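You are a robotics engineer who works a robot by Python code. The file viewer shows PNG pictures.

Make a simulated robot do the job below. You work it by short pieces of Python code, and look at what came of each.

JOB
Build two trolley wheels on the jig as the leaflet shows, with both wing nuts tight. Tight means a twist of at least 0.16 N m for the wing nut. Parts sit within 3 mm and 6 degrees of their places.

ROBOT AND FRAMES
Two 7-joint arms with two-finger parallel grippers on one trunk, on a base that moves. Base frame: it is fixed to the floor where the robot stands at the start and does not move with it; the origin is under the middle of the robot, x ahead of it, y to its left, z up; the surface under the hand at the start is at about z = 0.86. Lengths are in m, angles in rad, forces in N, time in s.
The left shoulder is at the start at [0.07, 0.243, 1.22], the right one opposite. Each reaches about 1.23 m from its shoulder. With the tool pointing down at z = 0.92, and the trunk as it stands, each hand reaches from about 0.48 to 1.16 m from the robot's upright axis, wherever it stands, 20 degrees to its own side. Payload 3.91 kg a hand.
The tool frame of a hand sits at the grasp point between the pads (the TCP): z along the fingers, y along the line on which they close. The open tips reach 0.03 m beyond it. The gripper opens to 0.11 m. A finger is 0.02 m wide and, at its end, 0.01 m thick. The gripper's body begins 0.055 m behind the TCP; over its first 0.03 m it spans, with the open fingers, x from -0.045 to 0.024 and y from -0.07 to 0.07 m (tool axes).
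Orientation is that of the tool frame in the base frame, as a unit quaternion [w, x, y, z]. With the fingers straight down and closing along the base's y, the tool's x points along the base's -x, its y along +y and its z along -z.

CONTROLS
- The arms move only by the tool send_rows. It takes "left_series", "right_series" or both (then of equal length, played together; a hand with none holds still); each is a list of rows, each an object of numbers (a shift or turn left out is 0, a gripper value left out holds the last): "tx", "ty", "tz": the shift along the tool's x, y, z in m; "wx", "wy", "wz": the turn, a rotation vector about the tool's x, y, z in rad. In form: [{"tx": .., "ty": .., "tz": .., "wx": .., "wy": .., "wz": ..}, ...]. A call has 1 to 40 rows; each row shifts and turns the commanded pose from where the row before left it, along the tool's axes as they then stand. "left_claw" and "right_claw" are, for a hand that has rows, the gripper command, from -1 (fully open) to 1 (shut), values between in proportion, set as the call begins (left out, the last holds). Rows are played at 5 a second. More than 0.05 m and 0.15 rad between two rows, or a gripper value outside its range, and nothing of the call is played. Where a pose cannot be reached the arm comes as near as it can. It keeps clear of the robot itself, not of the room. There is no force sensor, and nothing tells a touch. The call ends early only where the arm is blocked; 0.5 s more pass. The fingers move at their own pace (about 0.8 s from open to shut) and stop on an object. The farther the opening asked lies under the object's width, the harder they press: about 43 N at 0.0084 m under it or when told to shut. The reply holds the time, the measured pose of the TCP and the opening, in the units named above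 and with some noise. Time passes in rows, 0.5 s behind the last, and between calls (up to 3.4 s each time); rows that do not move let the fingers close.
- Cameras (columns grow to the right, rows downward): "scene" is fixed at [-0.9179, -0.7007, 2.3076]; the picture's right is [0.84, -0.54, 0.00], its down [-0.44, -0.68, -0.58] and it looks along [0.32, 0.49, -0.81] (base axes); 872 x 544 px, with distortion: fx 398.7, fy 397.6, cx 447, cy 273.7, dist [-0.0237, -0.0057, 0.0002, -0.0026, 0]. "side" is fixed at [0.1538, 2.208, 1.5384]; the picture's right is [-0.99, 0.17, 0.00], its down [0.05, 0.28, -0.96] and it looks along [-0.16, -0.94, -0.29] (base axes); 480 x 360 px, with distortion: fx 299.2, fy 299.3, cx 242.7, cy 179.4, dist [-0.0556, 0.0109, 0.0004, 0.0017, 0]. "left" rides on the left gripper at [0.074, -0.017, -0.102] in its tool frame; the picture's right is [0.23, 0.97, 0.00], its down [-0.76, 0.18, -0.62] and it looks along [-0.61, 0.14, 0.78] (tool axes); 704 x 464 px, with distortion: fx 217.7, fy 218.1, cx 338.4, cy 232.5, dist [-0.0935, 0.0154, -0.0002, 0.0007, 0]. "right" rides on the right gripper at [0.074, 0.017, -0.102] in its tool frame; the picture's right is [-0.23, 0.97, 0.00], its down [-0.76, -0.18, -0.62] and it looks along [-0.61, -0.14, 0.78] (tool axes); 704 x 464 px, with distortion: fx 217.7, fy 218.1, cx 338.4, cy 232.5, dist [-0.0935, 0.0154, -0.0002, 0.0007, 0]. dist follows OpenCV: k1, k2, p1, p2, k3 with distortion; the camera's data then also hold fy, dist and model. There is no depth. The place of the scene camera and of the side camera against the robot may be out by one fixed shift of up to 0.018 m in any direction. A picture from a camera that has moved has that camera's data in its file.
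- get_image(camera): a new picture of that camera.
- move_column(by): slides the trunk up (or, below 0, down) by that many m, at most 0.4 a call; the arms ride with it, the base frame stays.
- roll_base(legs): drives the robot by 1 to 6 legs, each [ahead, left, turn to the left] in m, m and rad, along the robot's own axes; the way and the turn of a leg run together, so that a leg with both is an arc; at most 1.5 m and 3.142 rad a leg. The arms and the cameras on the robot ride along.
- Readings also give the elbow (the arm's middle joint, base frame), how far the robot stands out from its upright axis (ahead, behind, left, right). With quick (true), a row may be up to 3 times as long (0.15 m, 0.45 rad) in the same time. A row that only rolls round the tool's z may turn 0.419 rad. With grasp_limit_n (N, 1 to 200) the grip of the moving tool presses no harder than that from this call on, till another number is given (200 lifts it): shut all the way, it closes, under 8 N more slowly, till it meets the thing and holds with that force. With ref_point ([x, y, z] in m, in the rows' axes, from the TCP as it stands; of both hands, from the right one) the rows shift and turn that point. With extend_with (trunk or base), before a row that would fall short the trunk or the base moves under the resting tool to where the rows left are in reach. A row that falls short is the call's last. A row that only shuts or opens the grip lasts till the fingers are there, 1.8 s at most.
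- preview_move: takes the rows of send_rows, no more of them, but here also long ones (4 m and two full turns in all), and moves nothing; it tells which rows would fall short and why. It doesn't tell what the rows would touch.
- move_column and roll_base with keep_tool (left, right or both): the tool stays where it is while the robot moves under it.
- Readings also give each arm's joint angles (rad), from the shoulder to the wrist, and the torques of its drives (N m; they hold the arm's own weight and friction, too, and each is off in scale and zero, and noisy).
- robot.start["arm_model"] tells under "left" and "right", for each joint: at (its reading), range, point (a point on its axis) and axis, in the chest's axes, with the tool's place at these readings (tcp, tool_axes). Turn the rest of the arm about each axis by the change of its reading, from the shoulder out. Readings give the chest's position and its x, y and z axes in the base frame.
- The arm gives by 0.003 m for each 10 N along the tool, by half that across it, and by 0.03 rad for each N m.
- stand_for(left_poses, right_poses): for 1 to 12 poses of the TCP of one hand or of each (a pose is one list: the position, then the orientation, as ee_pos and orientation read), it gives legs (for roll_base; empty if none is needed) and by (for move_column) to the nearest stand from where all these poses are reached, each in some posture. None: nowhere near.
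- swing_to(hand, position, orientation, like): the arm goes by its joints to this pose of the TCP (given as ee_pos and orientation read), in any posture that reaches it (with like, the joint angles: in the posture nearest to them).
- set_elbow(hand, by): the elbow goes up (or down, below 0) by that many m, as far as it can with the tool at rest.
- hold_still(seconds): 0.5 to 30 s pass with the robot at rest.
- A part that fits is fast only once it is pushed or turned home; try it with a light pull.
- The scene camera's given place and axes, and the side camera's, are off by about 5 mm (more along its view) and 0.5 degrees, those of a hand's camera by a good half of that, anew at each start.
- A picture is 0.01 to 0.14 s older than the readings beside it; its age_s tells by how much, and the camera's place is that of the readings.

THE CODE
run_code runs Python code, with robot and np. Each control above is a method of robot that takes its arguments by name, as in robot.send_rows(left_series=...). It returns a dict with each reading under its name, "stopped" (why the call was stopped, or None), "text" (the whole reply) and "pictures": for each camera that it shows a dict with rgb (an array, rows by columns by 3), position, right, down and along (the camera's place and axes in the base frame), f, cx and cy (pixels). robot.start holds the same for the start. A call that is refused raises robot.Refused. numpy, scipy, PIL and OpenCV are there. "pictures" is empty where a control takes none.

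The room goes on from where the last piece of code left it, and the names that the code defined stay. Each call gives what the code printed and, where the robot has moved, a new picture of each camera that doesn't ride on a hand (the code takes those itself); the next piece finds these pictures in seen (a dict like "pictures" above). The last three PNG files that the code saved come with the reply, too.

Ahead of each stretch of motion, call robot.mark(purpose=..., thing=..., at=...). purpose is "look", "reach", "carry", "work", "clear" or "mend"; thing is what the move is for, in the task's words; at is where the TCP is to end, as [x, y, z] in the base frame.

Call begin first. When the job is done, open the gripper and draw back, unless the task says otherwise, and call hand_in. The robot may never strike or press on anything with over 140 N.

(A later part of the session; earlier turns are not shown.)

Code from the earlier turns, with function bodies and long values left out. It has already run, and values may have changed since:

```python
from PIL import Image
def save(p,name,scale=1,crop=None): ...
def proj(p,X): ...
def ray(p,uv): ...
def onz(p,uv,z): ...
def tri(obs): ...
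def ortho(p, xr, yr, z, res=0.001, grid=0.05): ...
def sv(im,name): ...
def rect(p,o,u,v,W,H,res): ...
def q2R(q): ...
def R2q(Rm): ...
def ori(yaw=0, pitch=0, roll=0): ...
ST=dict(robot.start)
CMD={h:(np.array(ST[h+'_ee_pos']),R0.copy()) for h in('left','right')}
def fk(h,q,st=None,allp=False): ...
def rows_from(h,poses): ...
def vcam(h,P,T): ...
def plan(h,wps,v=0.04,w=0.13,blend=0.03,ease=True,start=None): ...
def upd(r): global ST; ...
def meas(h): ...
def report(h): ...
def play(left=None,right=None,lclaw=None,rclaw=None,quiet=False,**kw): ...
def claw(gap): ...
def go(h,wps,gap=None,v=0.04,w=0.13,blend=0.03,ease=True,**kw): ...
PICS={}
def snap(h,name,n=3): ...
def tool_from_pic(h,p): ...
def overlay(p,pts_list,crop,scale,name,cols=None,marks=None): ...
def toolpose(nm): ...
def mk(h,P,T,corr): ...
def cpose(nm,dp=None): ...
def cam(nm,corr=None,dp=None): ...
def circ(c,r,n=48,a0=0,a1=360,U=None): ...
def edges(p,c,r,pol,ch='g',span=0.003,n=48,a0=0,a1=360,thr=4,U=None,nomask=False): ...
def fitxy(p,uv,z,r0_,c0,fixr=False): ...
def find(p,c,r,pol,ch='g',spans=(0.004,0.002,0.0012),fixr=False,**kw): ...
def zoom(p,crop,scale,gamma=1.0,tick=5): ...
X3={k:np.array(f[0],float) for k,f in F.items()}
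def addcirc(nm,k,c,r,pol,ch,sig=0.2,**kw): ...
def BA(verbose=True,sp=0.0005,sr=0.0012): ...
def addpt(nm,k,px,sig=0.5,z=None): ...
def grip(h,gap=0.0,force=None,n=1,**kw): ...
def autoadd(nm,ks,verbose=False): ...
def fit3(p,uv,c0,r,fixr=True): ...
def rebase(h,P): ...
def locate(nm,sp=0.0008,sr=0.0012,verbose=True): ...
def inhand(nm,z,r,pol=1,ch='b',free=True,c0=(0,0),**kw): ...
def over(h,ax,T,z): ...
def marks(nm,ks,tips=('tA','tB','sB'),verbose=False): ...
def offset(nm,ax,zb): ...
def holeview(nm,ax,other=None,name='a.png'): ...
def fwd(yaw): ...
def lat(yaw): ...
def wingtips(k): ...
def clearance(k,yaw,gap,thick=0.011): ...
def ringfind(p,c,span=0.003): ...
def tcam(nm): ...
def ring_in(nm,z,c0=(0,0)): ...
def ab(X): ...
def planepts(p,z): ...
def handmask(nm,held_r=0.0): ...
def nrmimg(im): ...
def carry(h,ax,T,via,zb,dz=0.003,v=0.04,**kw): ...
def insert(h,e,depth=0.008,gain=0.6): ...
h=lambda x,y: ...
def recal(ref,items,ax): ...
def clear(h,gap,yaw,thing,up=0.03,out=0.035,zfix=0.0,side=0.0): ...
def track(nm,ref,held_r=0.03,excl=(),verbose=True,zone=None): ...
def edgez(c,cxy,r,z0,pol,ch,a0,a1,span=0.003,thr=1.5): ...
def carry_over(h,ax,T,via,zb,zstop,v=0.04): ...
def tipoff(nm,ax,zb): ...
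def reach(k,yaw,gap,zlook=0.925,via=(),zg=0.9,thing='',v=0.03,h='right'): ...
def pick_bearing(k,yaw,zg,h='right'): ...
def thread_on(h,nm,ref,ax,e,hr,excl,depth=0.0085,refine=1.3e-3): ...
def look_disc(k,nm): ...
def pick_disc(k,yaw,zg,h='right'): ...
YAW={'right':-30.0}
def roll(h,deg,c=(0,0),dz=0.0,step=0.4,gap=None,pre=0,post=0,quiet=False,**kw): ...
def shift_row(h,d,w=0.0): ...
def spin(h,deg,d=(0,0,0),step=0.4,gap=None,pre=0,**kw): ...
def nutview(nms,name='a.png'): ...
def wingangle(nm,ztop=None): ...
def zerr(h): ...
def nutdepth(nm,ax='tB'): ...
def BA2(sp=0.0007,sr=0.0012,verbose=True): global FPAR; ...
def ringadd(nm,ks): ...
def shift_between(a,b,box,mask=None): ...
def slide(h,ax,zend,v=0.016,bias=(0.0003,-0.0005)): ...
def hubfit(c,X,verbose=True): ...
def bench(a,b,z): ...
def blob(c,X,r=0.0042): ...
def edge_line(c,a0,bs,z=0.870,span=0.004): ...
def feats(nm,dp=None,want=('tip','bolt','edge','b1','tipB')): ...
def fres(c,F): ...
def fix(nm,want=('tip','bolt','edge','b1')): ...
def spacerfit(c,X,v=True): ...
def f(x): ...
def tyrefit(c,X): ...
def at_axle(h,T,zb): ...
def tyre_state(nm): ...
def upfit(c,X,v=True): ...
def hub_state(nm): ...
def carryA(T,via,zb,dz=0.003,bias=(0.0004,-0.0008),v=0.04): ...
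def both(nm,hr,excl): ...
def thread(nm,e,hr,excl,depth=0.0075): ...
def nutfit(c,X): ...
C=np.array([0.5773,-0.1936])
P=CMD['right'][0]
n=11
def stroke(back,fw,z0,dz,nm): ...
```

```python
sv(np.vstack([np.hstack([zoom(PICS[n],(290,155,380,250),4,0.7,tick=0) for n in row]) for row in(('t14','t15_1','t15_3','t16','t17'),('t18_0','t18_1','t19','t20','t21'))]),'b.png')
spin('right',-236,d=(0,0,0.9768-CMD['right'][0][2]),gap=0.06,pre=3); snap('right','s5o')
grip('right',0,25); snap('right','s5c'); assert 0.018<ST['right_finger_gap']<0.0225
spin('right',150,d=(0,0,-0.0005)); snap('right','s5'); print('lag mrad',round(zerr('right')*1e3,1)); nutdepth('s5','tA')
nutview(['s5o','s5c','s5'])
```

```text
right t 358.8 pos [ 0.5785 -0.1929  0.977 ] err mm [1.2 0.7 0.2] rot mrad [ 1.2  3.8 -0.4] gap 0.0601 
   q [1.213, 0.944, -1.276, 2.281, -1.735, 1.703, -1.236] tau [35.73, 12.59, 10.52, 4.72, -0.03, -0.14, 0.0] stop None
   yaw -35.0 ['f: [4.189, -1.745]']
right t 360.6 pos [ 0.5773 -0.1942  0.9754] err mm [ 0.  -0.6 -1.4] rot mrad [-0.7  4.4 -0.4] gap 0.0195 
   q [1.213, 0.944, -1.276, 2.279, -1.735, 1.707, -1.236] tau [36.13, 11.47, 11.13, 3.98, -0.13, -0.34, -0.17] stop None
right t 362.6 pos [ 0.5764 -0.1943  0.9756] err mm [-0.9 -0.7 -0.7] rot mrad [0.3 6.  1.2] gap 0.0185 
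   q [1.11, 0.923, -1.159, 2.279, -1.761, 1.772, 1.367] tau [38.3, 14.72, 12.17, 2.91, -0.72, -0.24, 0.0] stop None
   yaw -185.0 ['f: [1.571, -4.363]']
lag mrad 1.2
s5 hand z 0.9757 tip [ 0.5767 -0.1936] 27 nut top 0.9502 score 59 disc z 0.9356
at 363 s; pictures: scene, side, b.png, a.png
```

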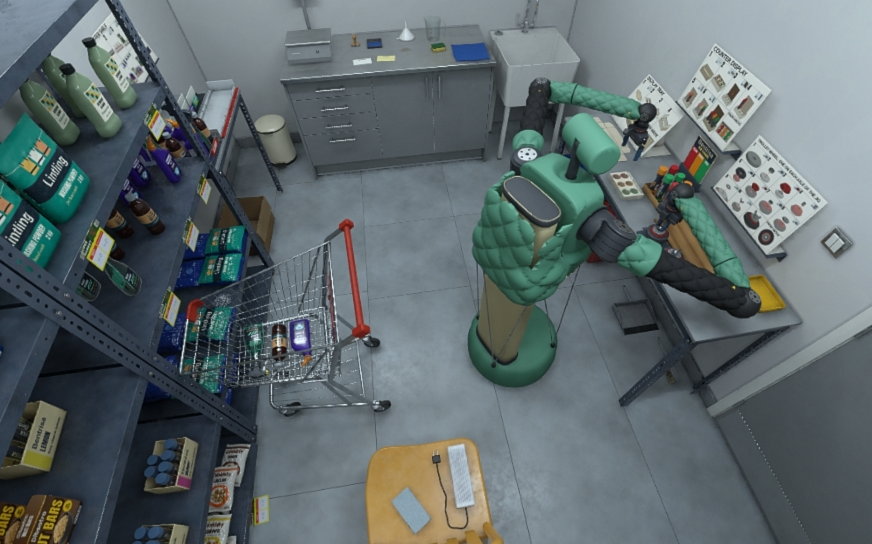

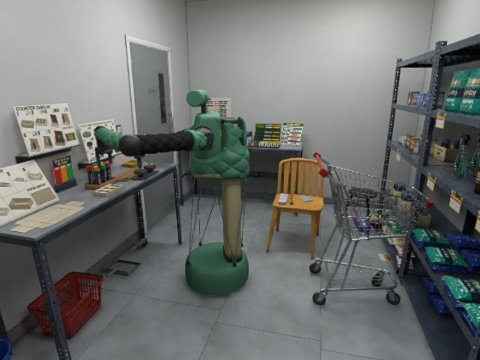

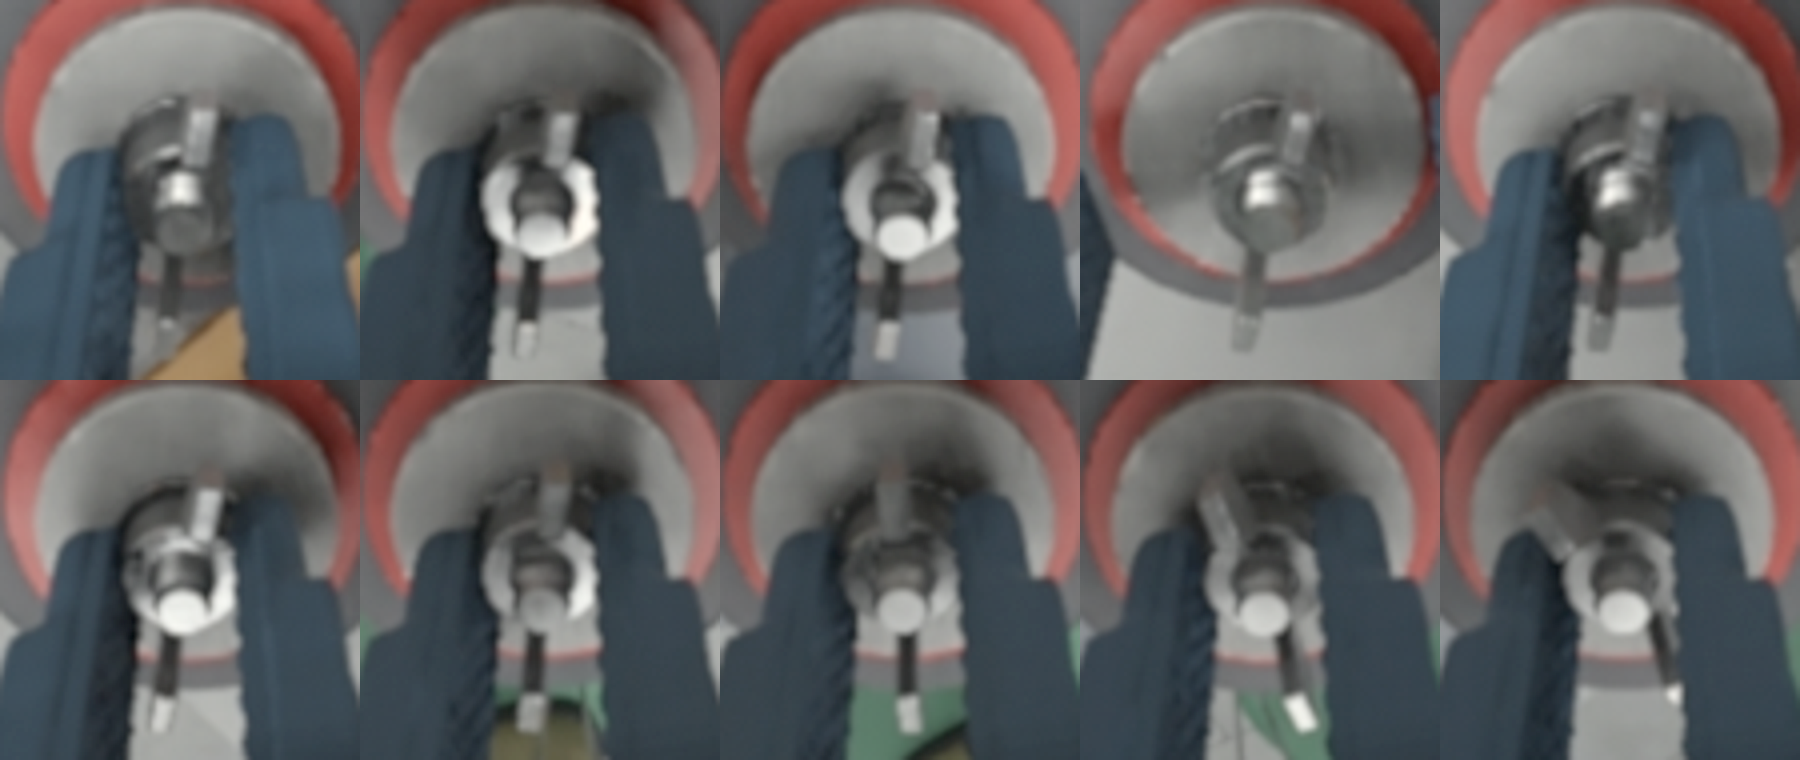

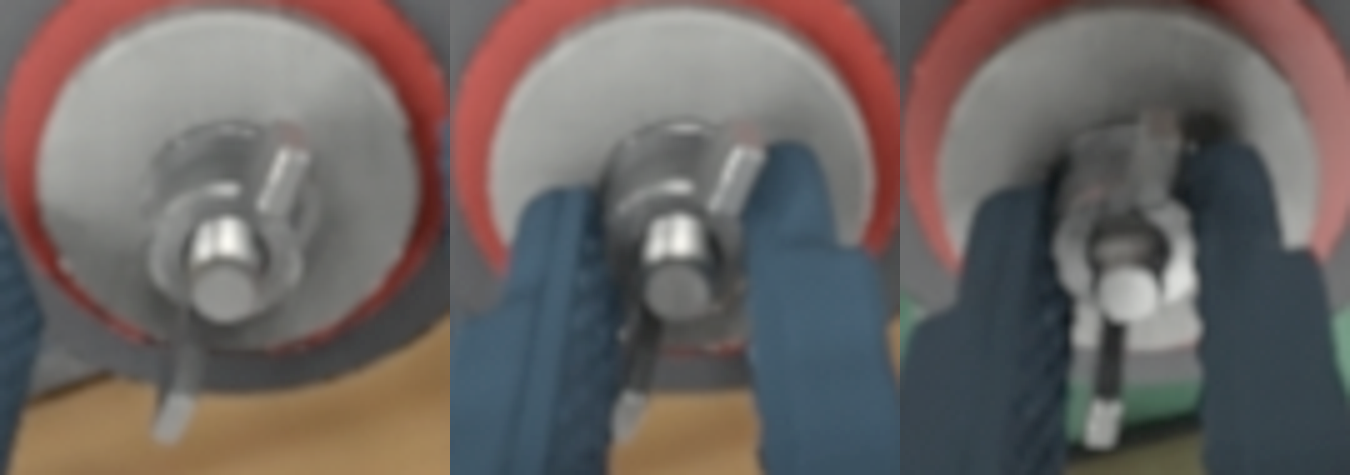

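```python
spin('right',86); snap('right','s6'); print('lag mrad',round(zerr('right')*1e3,1)); nutdepth('s6','tA')
nutview(['s5','s6','t15_3'])
```

```text
right t 364.0 pos [ 0.5769 -0.194   0.9753] err mm [-0.4 -0.4 -1. ] rot mrad [ 5.7 -0.   3.3] gap 0.0185 
   q [1.033, 0.902, -1.068, 2.285, -1.785, 1.82, 2.854] tau [38.04, 18.45, 12.42, 5.76, -0.04, 0.23, -0.01] stop None
   yaw -271.0 ['of: [0.175, -5.76]']
lag mrad 3.3
s6 hand z 0.9756 tip [ 0.5769 -0.1932] 32 nut top 0.9502 score 171 disc z 0.9376
at 364 s; pictures: scene, side, a.png
```

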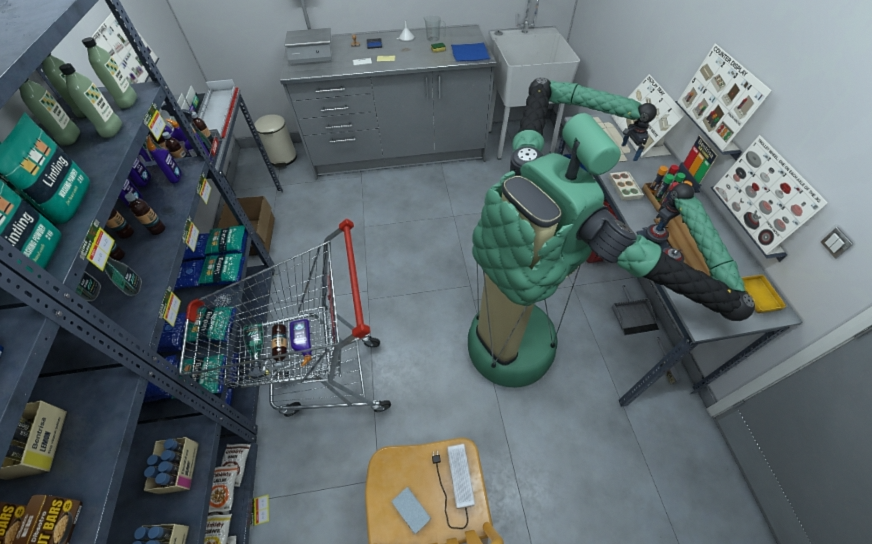

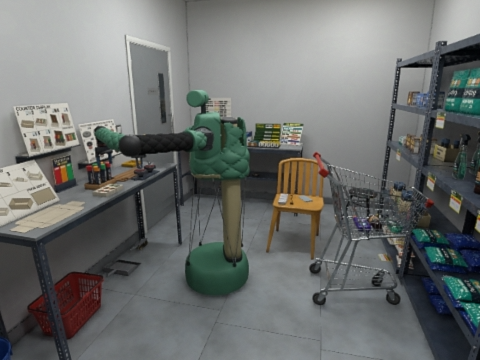

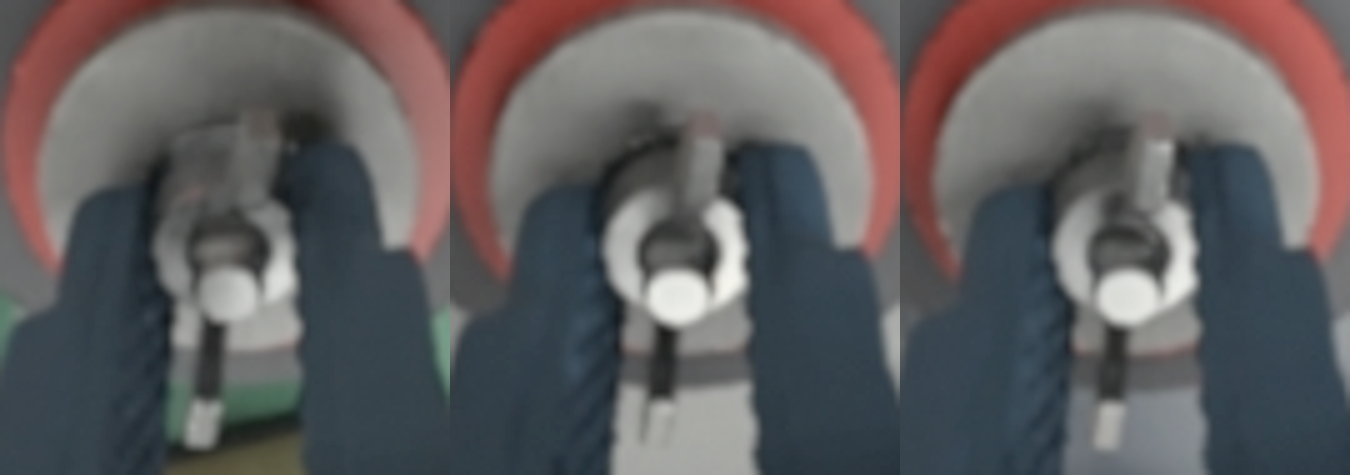

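```python
spin('right',-178,d=(0,0,0.9768-CMD['right'][0][2]),gap=0.06,pre=3); snap('right','s7o')
grip('right',0,25); snap('right','s7c'); assert 0.018<ST['right_finger_gap']<0.0225
spin('right',40,d=(0,0,-0.0003)); snap('right','s7'); print('lag mrad',round(zerr('right')*1e3,1))
nutview(['s7o','s7c','s7'])
```

```text
right t 367.3 pos [ 0.5771 -0.1939  0.9752] err mm [-0.2 -0.3 -1.6] rot mrad [-2.7  5.7 -1.4] gap 0.0595 
   q [1.183, 0.939, -1.243, 2.283, -1.742, 1.724, -0.225] tau [36.12, 11.61, 10.54, 4.47, 0.03, -0.04, -0.03] stop None
   yaw -93.0 ['f: [3.316, -2.793]']
right t 369.3 pos [ 0.5782 -0.1937  0.9753] err mm [ 0.9 -0.1 -1.5] rot mrad [ 2.8 -0.1  1.5] gap 0.0185 
   q [1.182, 0.941, -1.239, 2.283, -1.744, 1.719, -0.23] tau [36.79, 14.77, 11.81, 5.26, -0.03, 0.09, 0.07] stop None
right t 370.3 pos [ 0.5785 -0.1941  0.9754] err mm [ 1.2 -0.5 -1.1] rot mrad [1.3 7.1 0.5] gap 0.0198 
   q [1.145, 0.932, -1.197, 2.281, -1.751, 1.749, 0.466] tau [38.13, 12.17, 11.77, 4.24, -0.3, -0.39, -0.17] stop None
   yaw -133.0 ['f: [2.618, -3.491]']
lag mrad 0.5
at 370 s; pictures: scene, side, a.png
```

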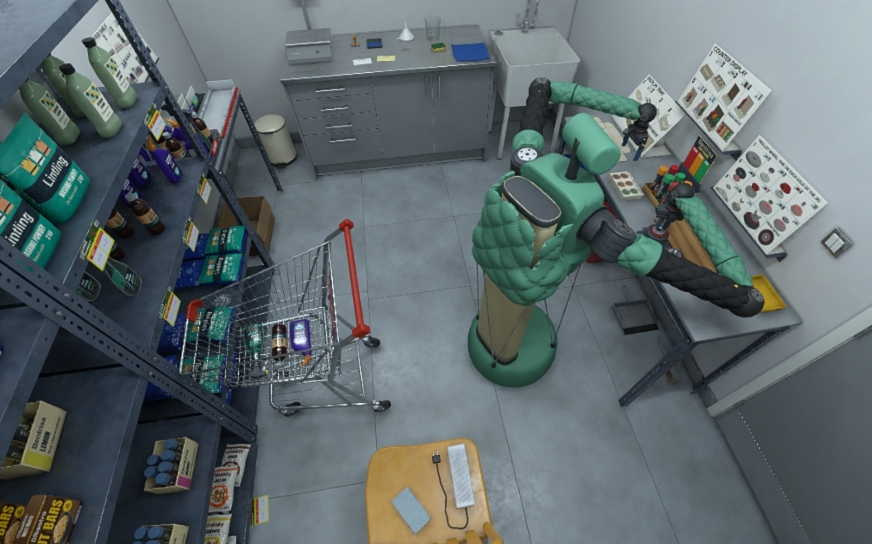

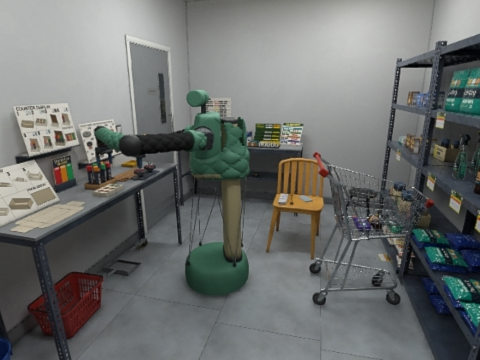

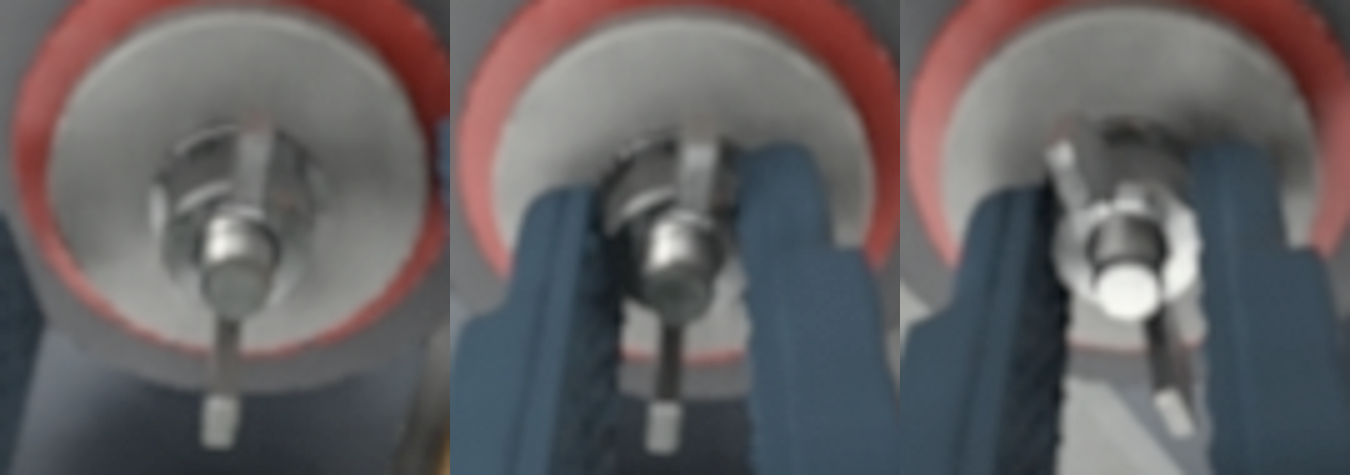

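```python
spin('right',18,step=0.16); snap('right','s8'); print('lag mrad',round(zerr('right')*1e3,1))
nutview(['s7','s8','t21'])
```

```text
right t 371.5 pos [ 0.5793 -0.1935  0.9766] err mm [2.  0.1 0.1] rot mrad [-0.5  1.9  7.6] gap 0.0189 
   q [1.143, 0.93, -1.194, 2.281, -1.754, 1.752, 0.773] tau [34.4, 15.24, 10.76, 4.25, -0.02, 0.24, 0.27] stop None
   yaw -151.0 ['f: [2.269, -3.665]']
lag mrad 7.6
at 372 s; pictures: scene, side, a.png
```

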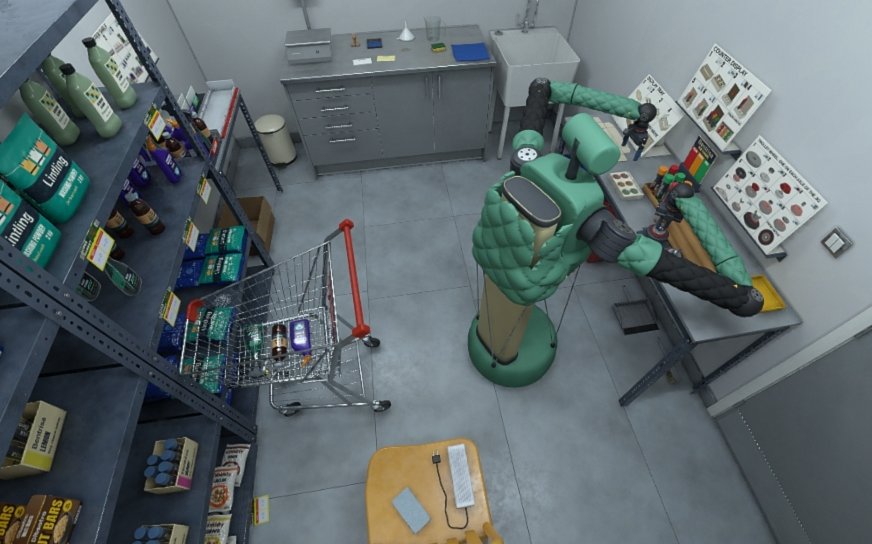

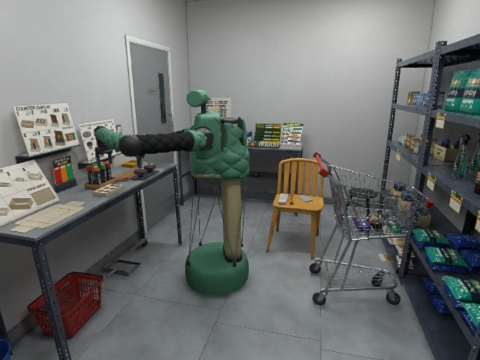

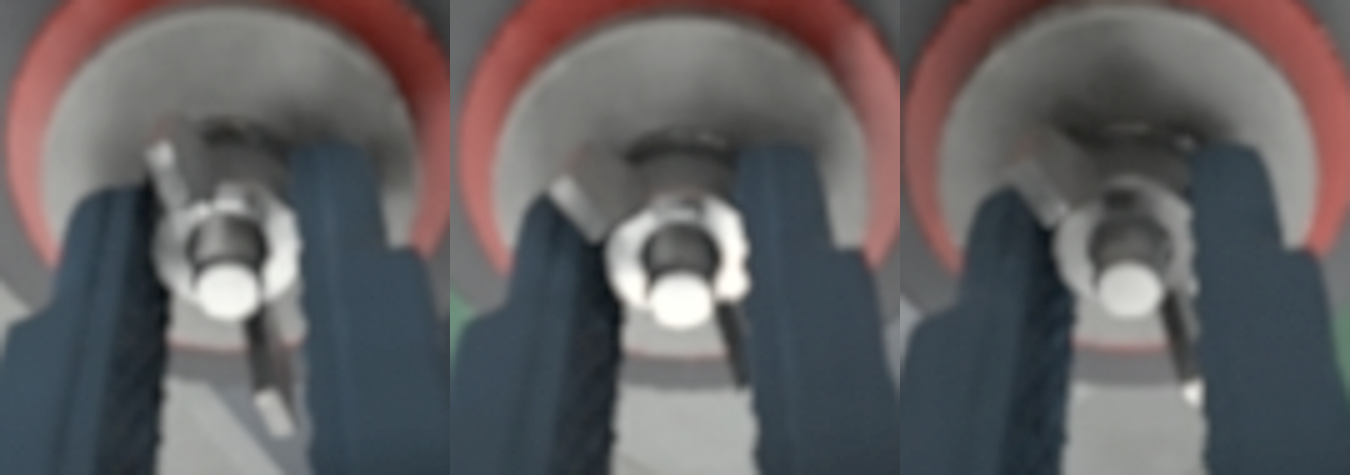

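```python
ts=[ST['right_joint torques'][6]]; lags=[zerr('right')]
for i in range(2):
    r=robot.hold_still(seconds=0.5); upd(r); ts.append(ST['right_joint torques'][6]); lags.append(zerr('right'))
print(ts,'mean over zero',np.mean(ts)+0.11,np.round(np.array(lags)*1e3,1))
snap('right','s9'); nutview(['s8','s9'])
```

```text
[0.27, 0.13, 0.21] mean over zero 0.31333333333333335 [7.6 7.6 5.7]
at 373 s; pictures: scene, side, a.png
```

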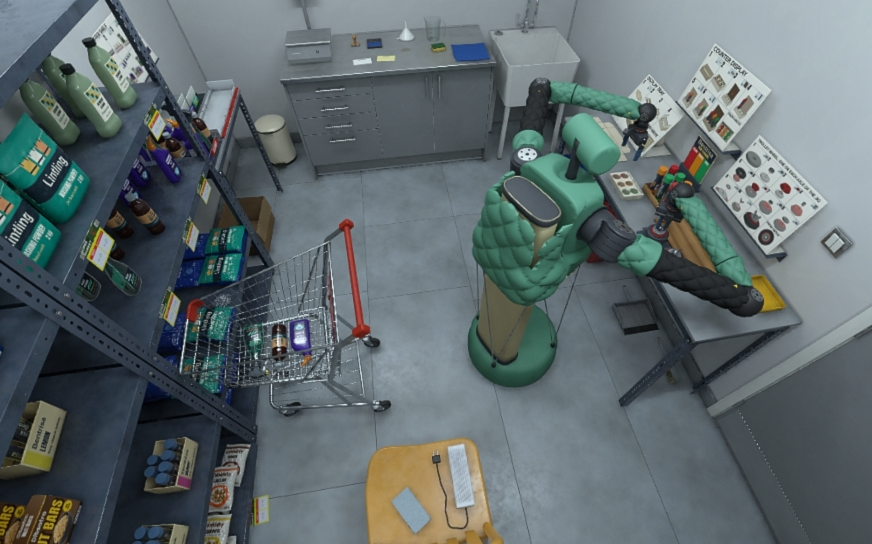

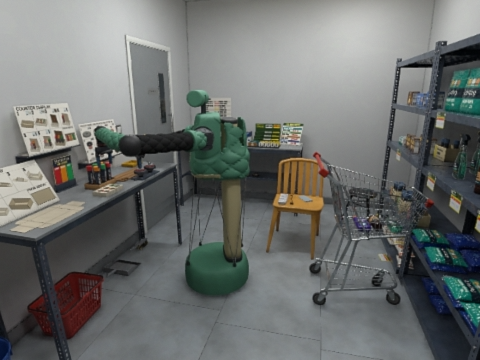

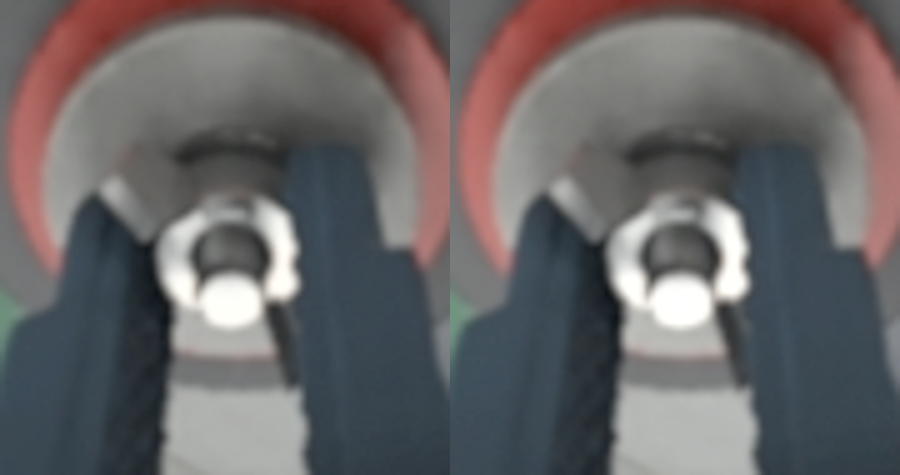

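```python
P,T=CMD['right']; E=np.array([0.51,-0.29,1.14])
robot.mark(purpose='clear',thing='wing nut of the second wheel',at=E.tolist())
play(right=[(P,T)]*3+plan('right',[(P+[0,0,0.07],T),(E,T)],v=0.035,blend=0.035),rclaw=-1.0)
snap('right','fin',n=5); snap('left','finL'); save(PICS['fin'],'a.png',2)
c=cam('fin',dp=np.zeros(6)); ims=[]
for ax in('tA','tB'):
    q=np.round(proj(c,[*X3[ax][:2],0.93])).astype(int); ims.append(zoom(PICS['fin'],(q[0]-55,max(0,q[1]-55),q[0]+55,max(0,q[1]-55)+110),7,0.8,tick=0))
    oo=find(c,[*X3[ax][:2],0.9292],0.0349,1,'r',n=72,spans=(0.003,0.002,0.0015)); od=find(c,[*X3[ax][:2],0.9368],0.028,1,'b',n=72,spans=(0.003,0.002,0.0015))
    for nm_,o,r_ in(('hub',oo,0.0349),('disc',od,0.028)):
        f3=fit3(c,o['uv'],o['c'],r_)[0]; print(ax,nm_,np.round((o['c']-X3[ax])[:2]*1e3,1),round(o['r']*1e3,1),'z',round(f3[2],4),'tilt',np.round(np.degrees(f3[3:]),1),o['n'])
sv(np.hstack(ims),'b.png')
```

```text
right t 375.8 pos [ 0.512  -0.2917  1.1359] err mm [ 2.  -1.7 -4.1] rot mrad [1.4 2.4 1.3] gap 0.1096 
   q [1.347, 1.175, -1.049, 2.402, -1.398, 1.843, 0.719] tau [29.14, 9.83, 9.91, -1.96, -0.04, 0.05, 0.05] stop None
tA hub [-0.5 -1.6] 35.0 z 0.9293 tilt [ 2.1 -1.6] 71
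tA disc [-0.9 -1. ] 28.0 z 0.9364 tilt [ 1.  -0.5] 66
tB hub [-0.5 -0.1] 35.3 z 0.9319 tilt [0.6 1.1] 71
tB disc [-0.1 -0.1] 27.8 z 0.9345 tilt [ 1.2 -1.3] 64
at 376 s; pictures: scene, side, a.png, b.png
```

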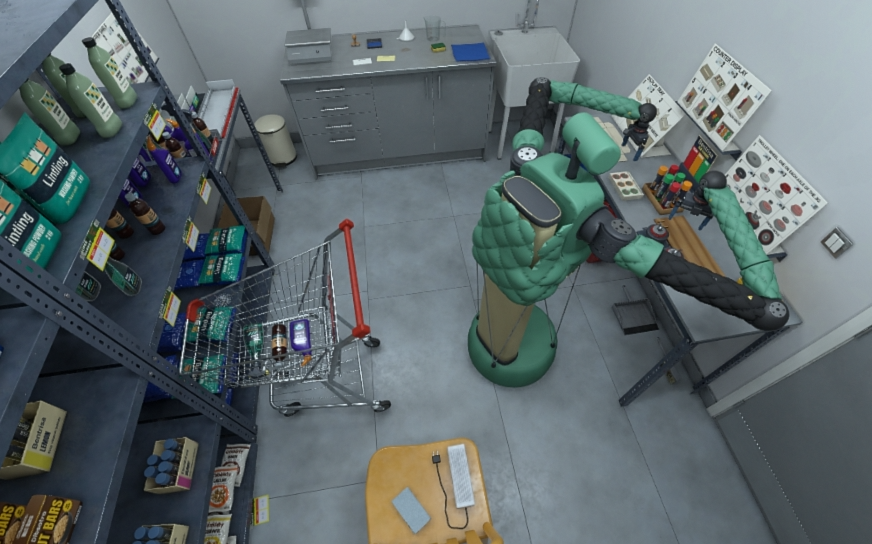

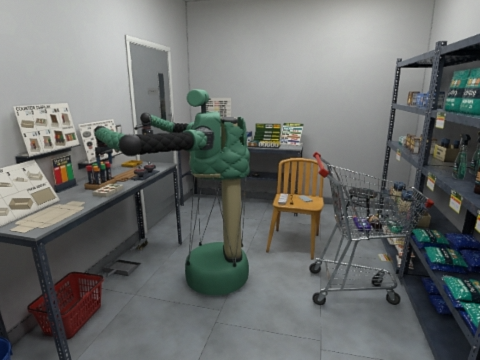

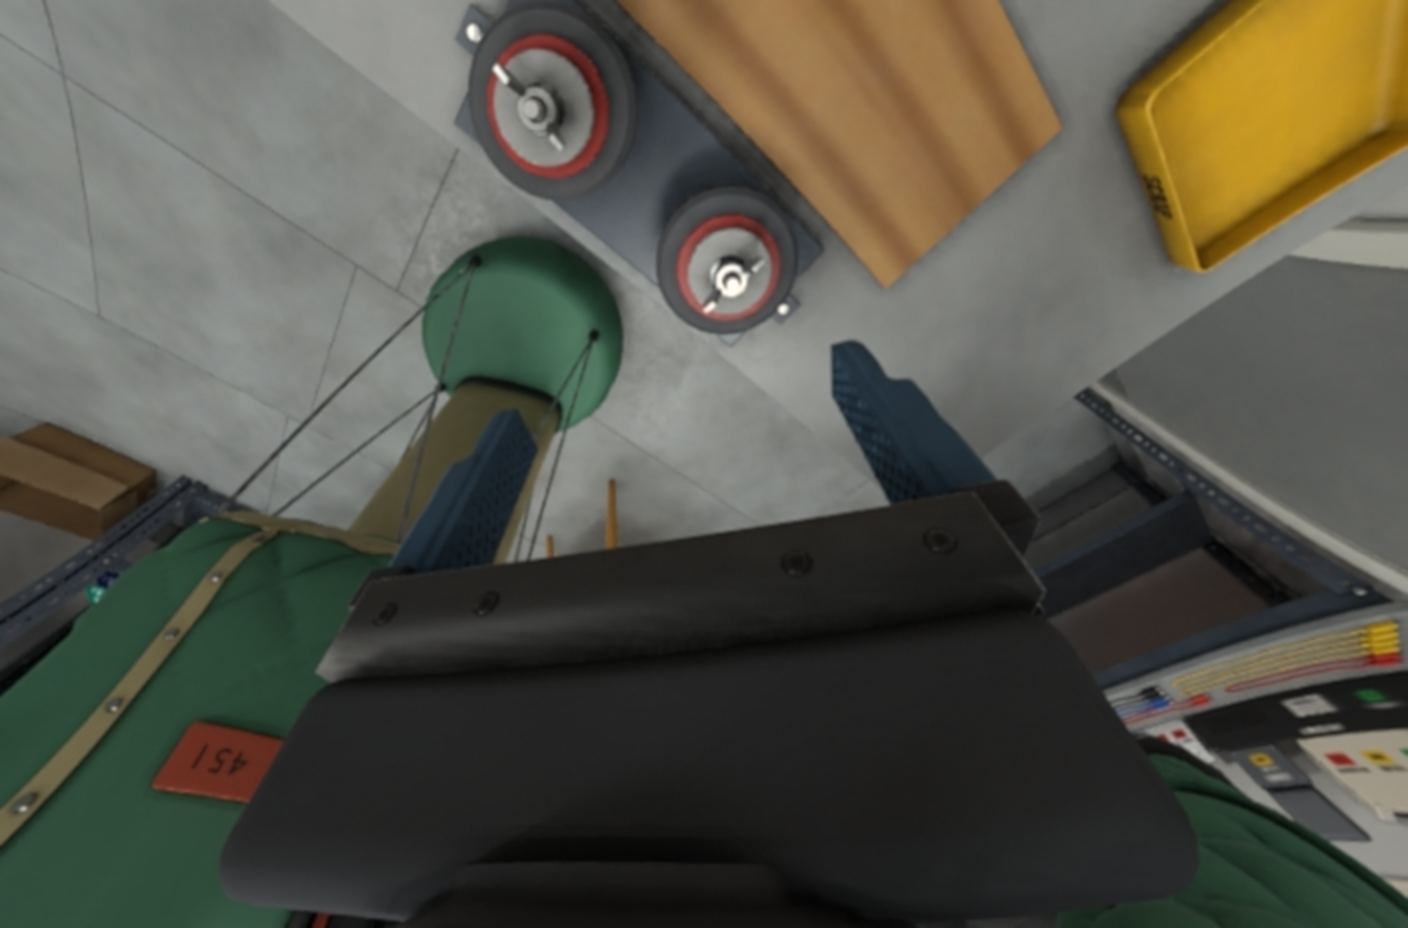

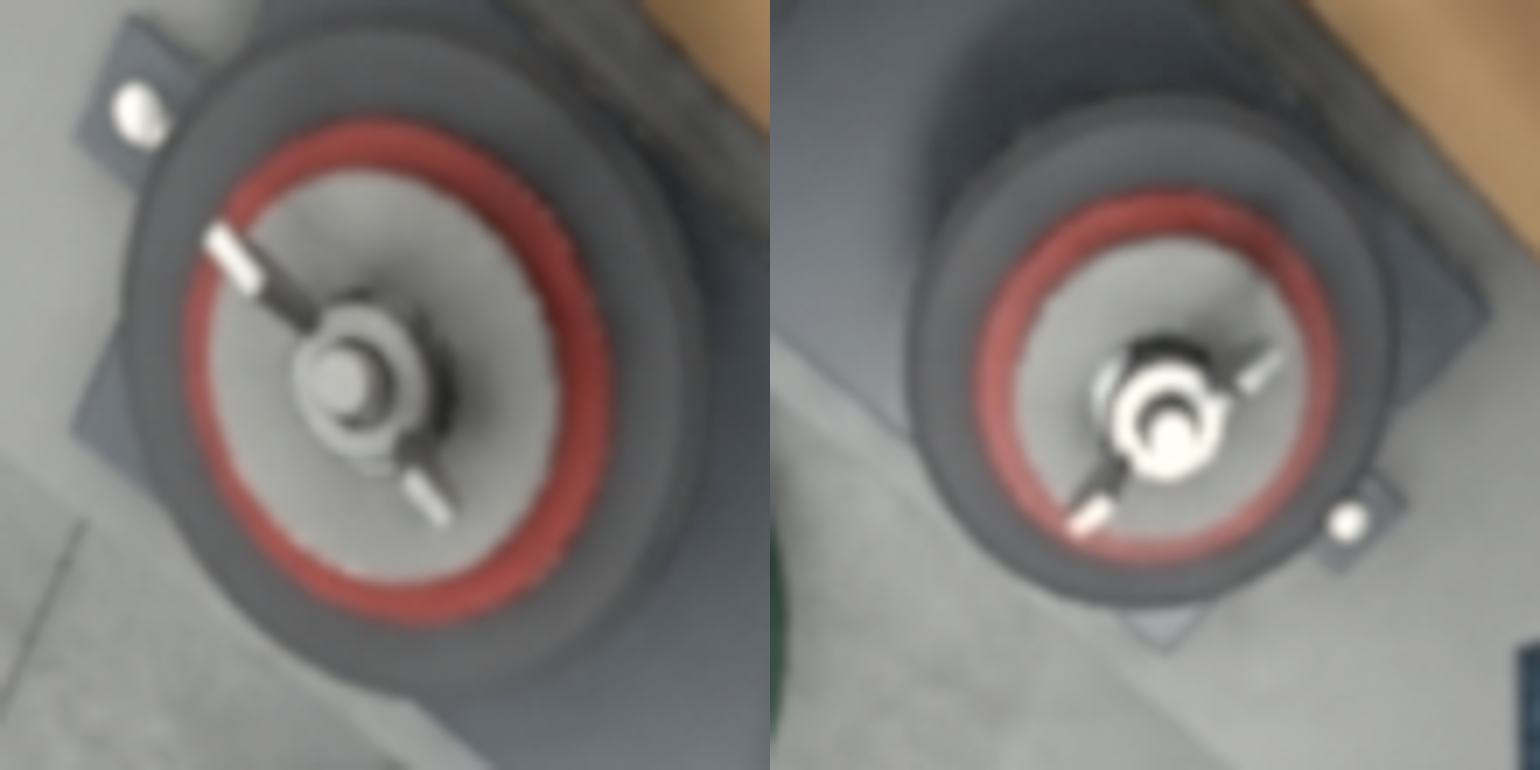

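```python
s0=robot.start['pictures']; now={k:robot.get_image(camera=k)['pictures'][k] for k in('scene','side')}
cr=lambda p,b,s:np.array(Image.fromarray(p['rgb']).crop(b).resize(((b[2]-b[0])*s,(b[3]-b[1])*s),Image.BICUBIC))
sv(np.hstack([cr(p,(590,30,860,350),3) for p in(s0['scene'],now['scene'])]),'a.png')
sv(np.hstack([cr(p,(0,90,200,260),4) for p in(s0['side'],now['side'])]),'b.png')
sv(np.hstack([PICS['L12']['rgb'],PICS['finL']['rgb']]),'c.png'); print(ST['left_finger_gap'],ST['right_finger_gap'],ST['left_ee_pos'],ST['right_ee_pos'])
```

```text
0.1099 0.1096 [0.7311, 0.1882, 1.0913] [0.512, -0.2917, 1.1359]
at 376 s; pictures: a.png, b.png, c.png
```

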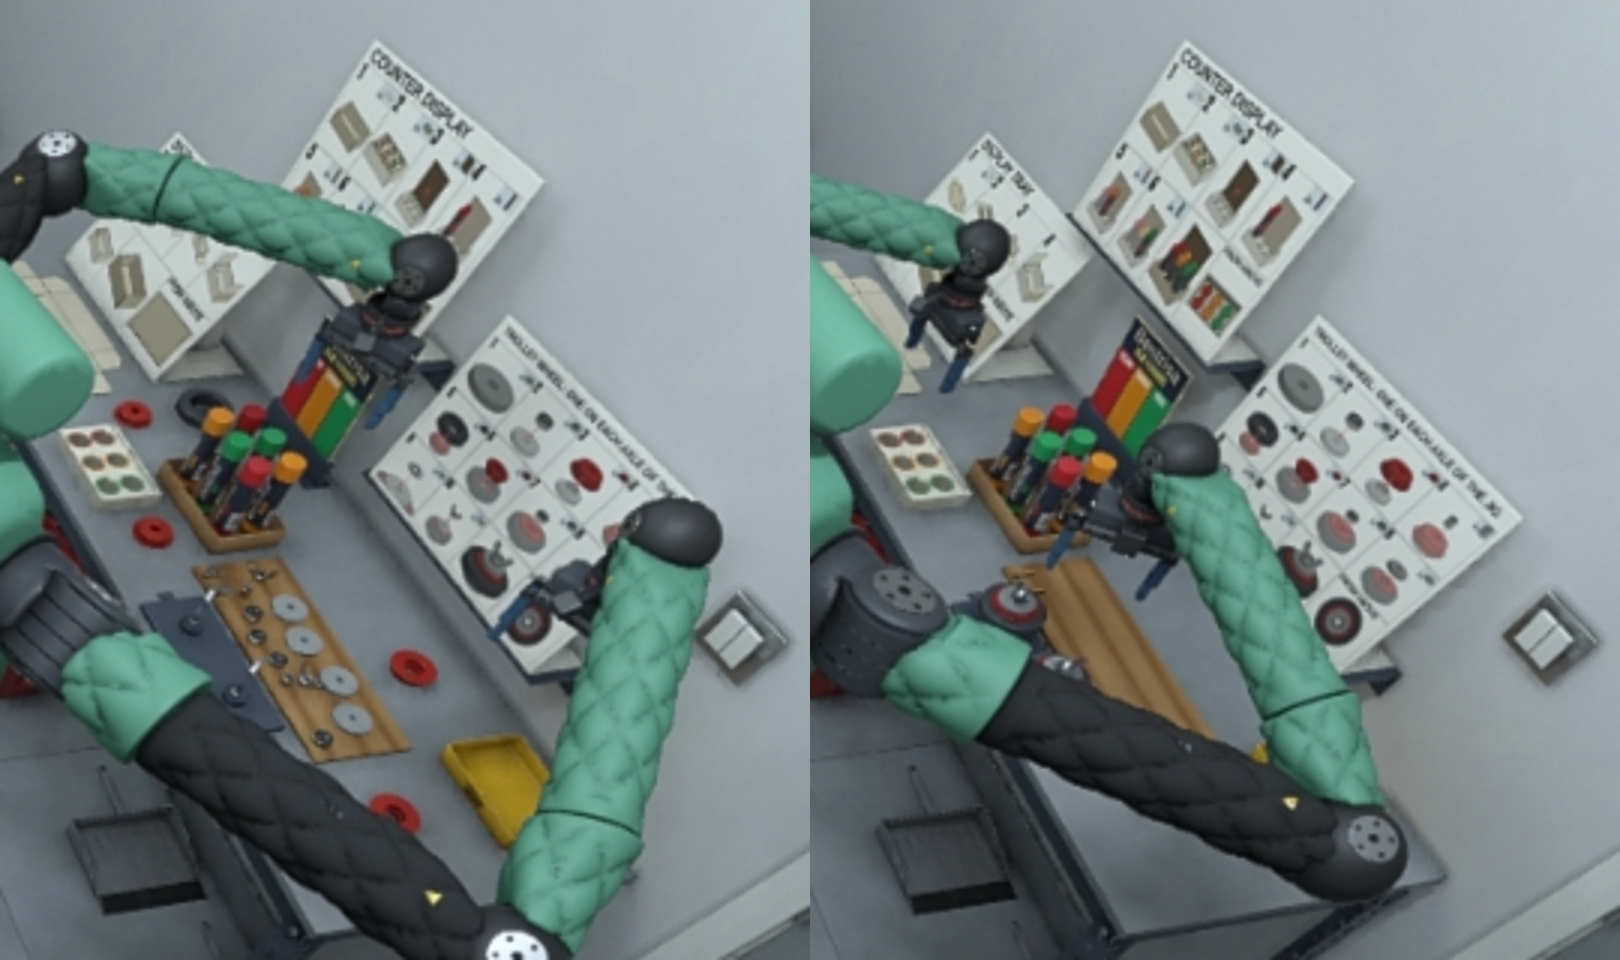

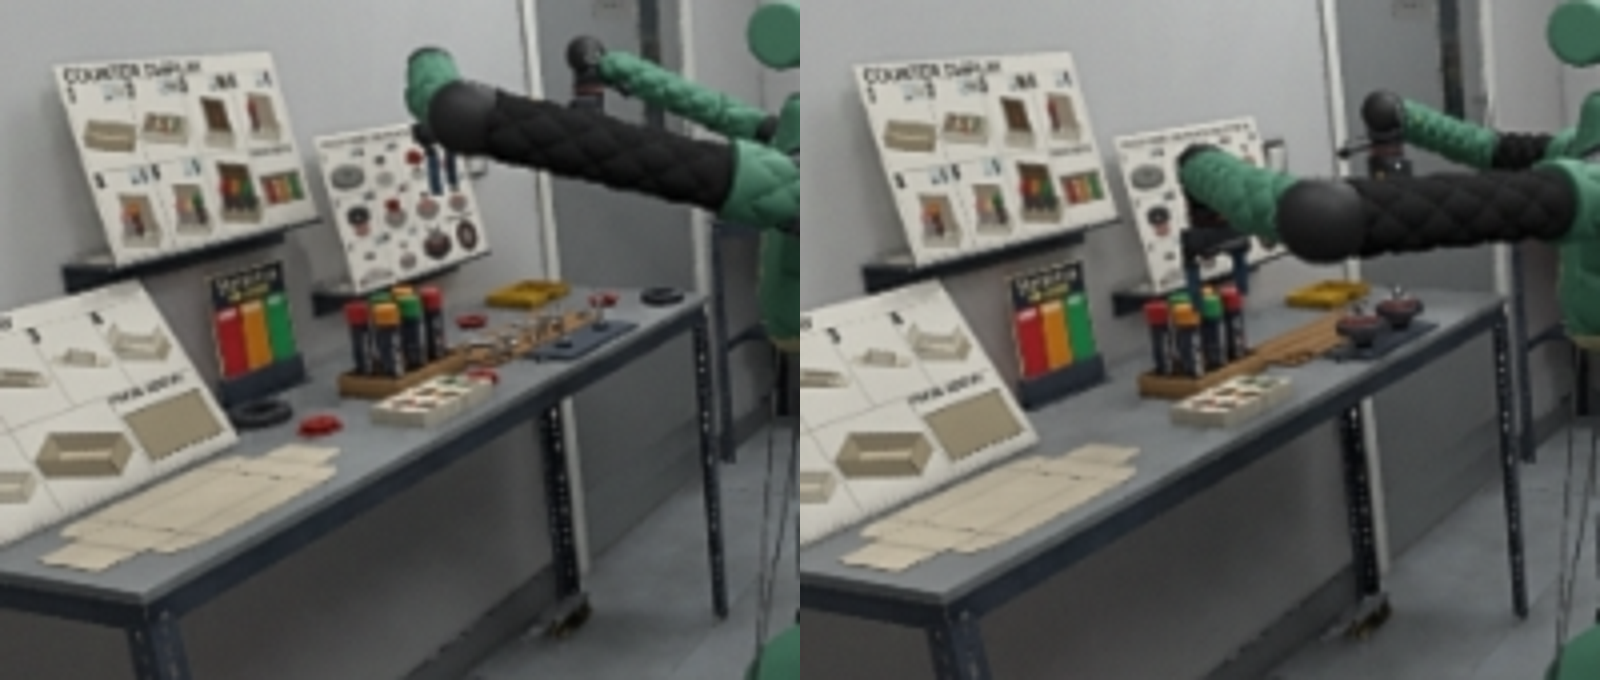

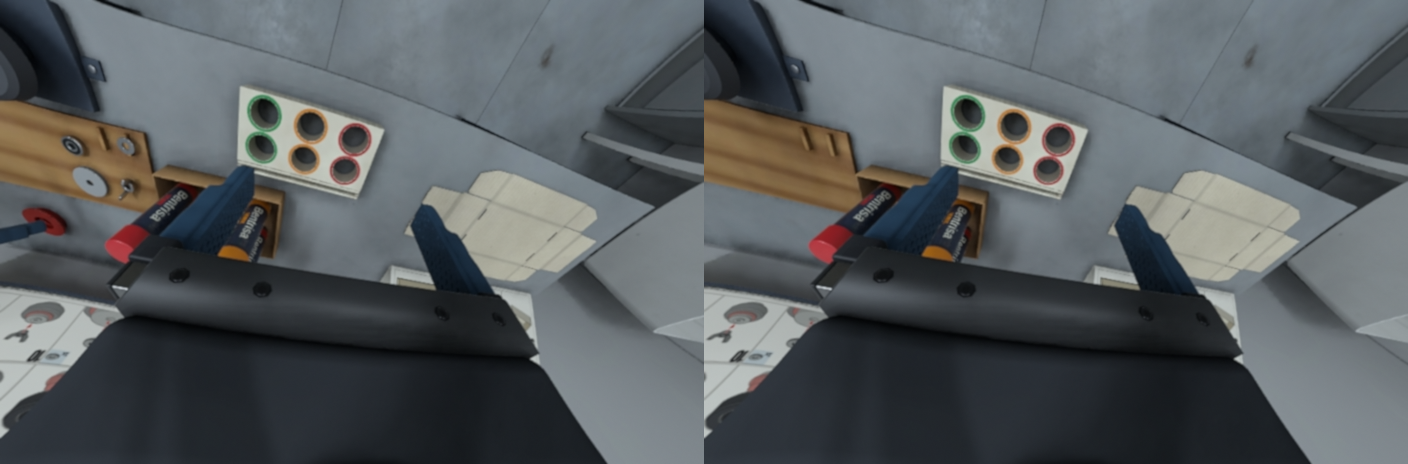

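Request:
hand_in()

```text
Handed in.
```

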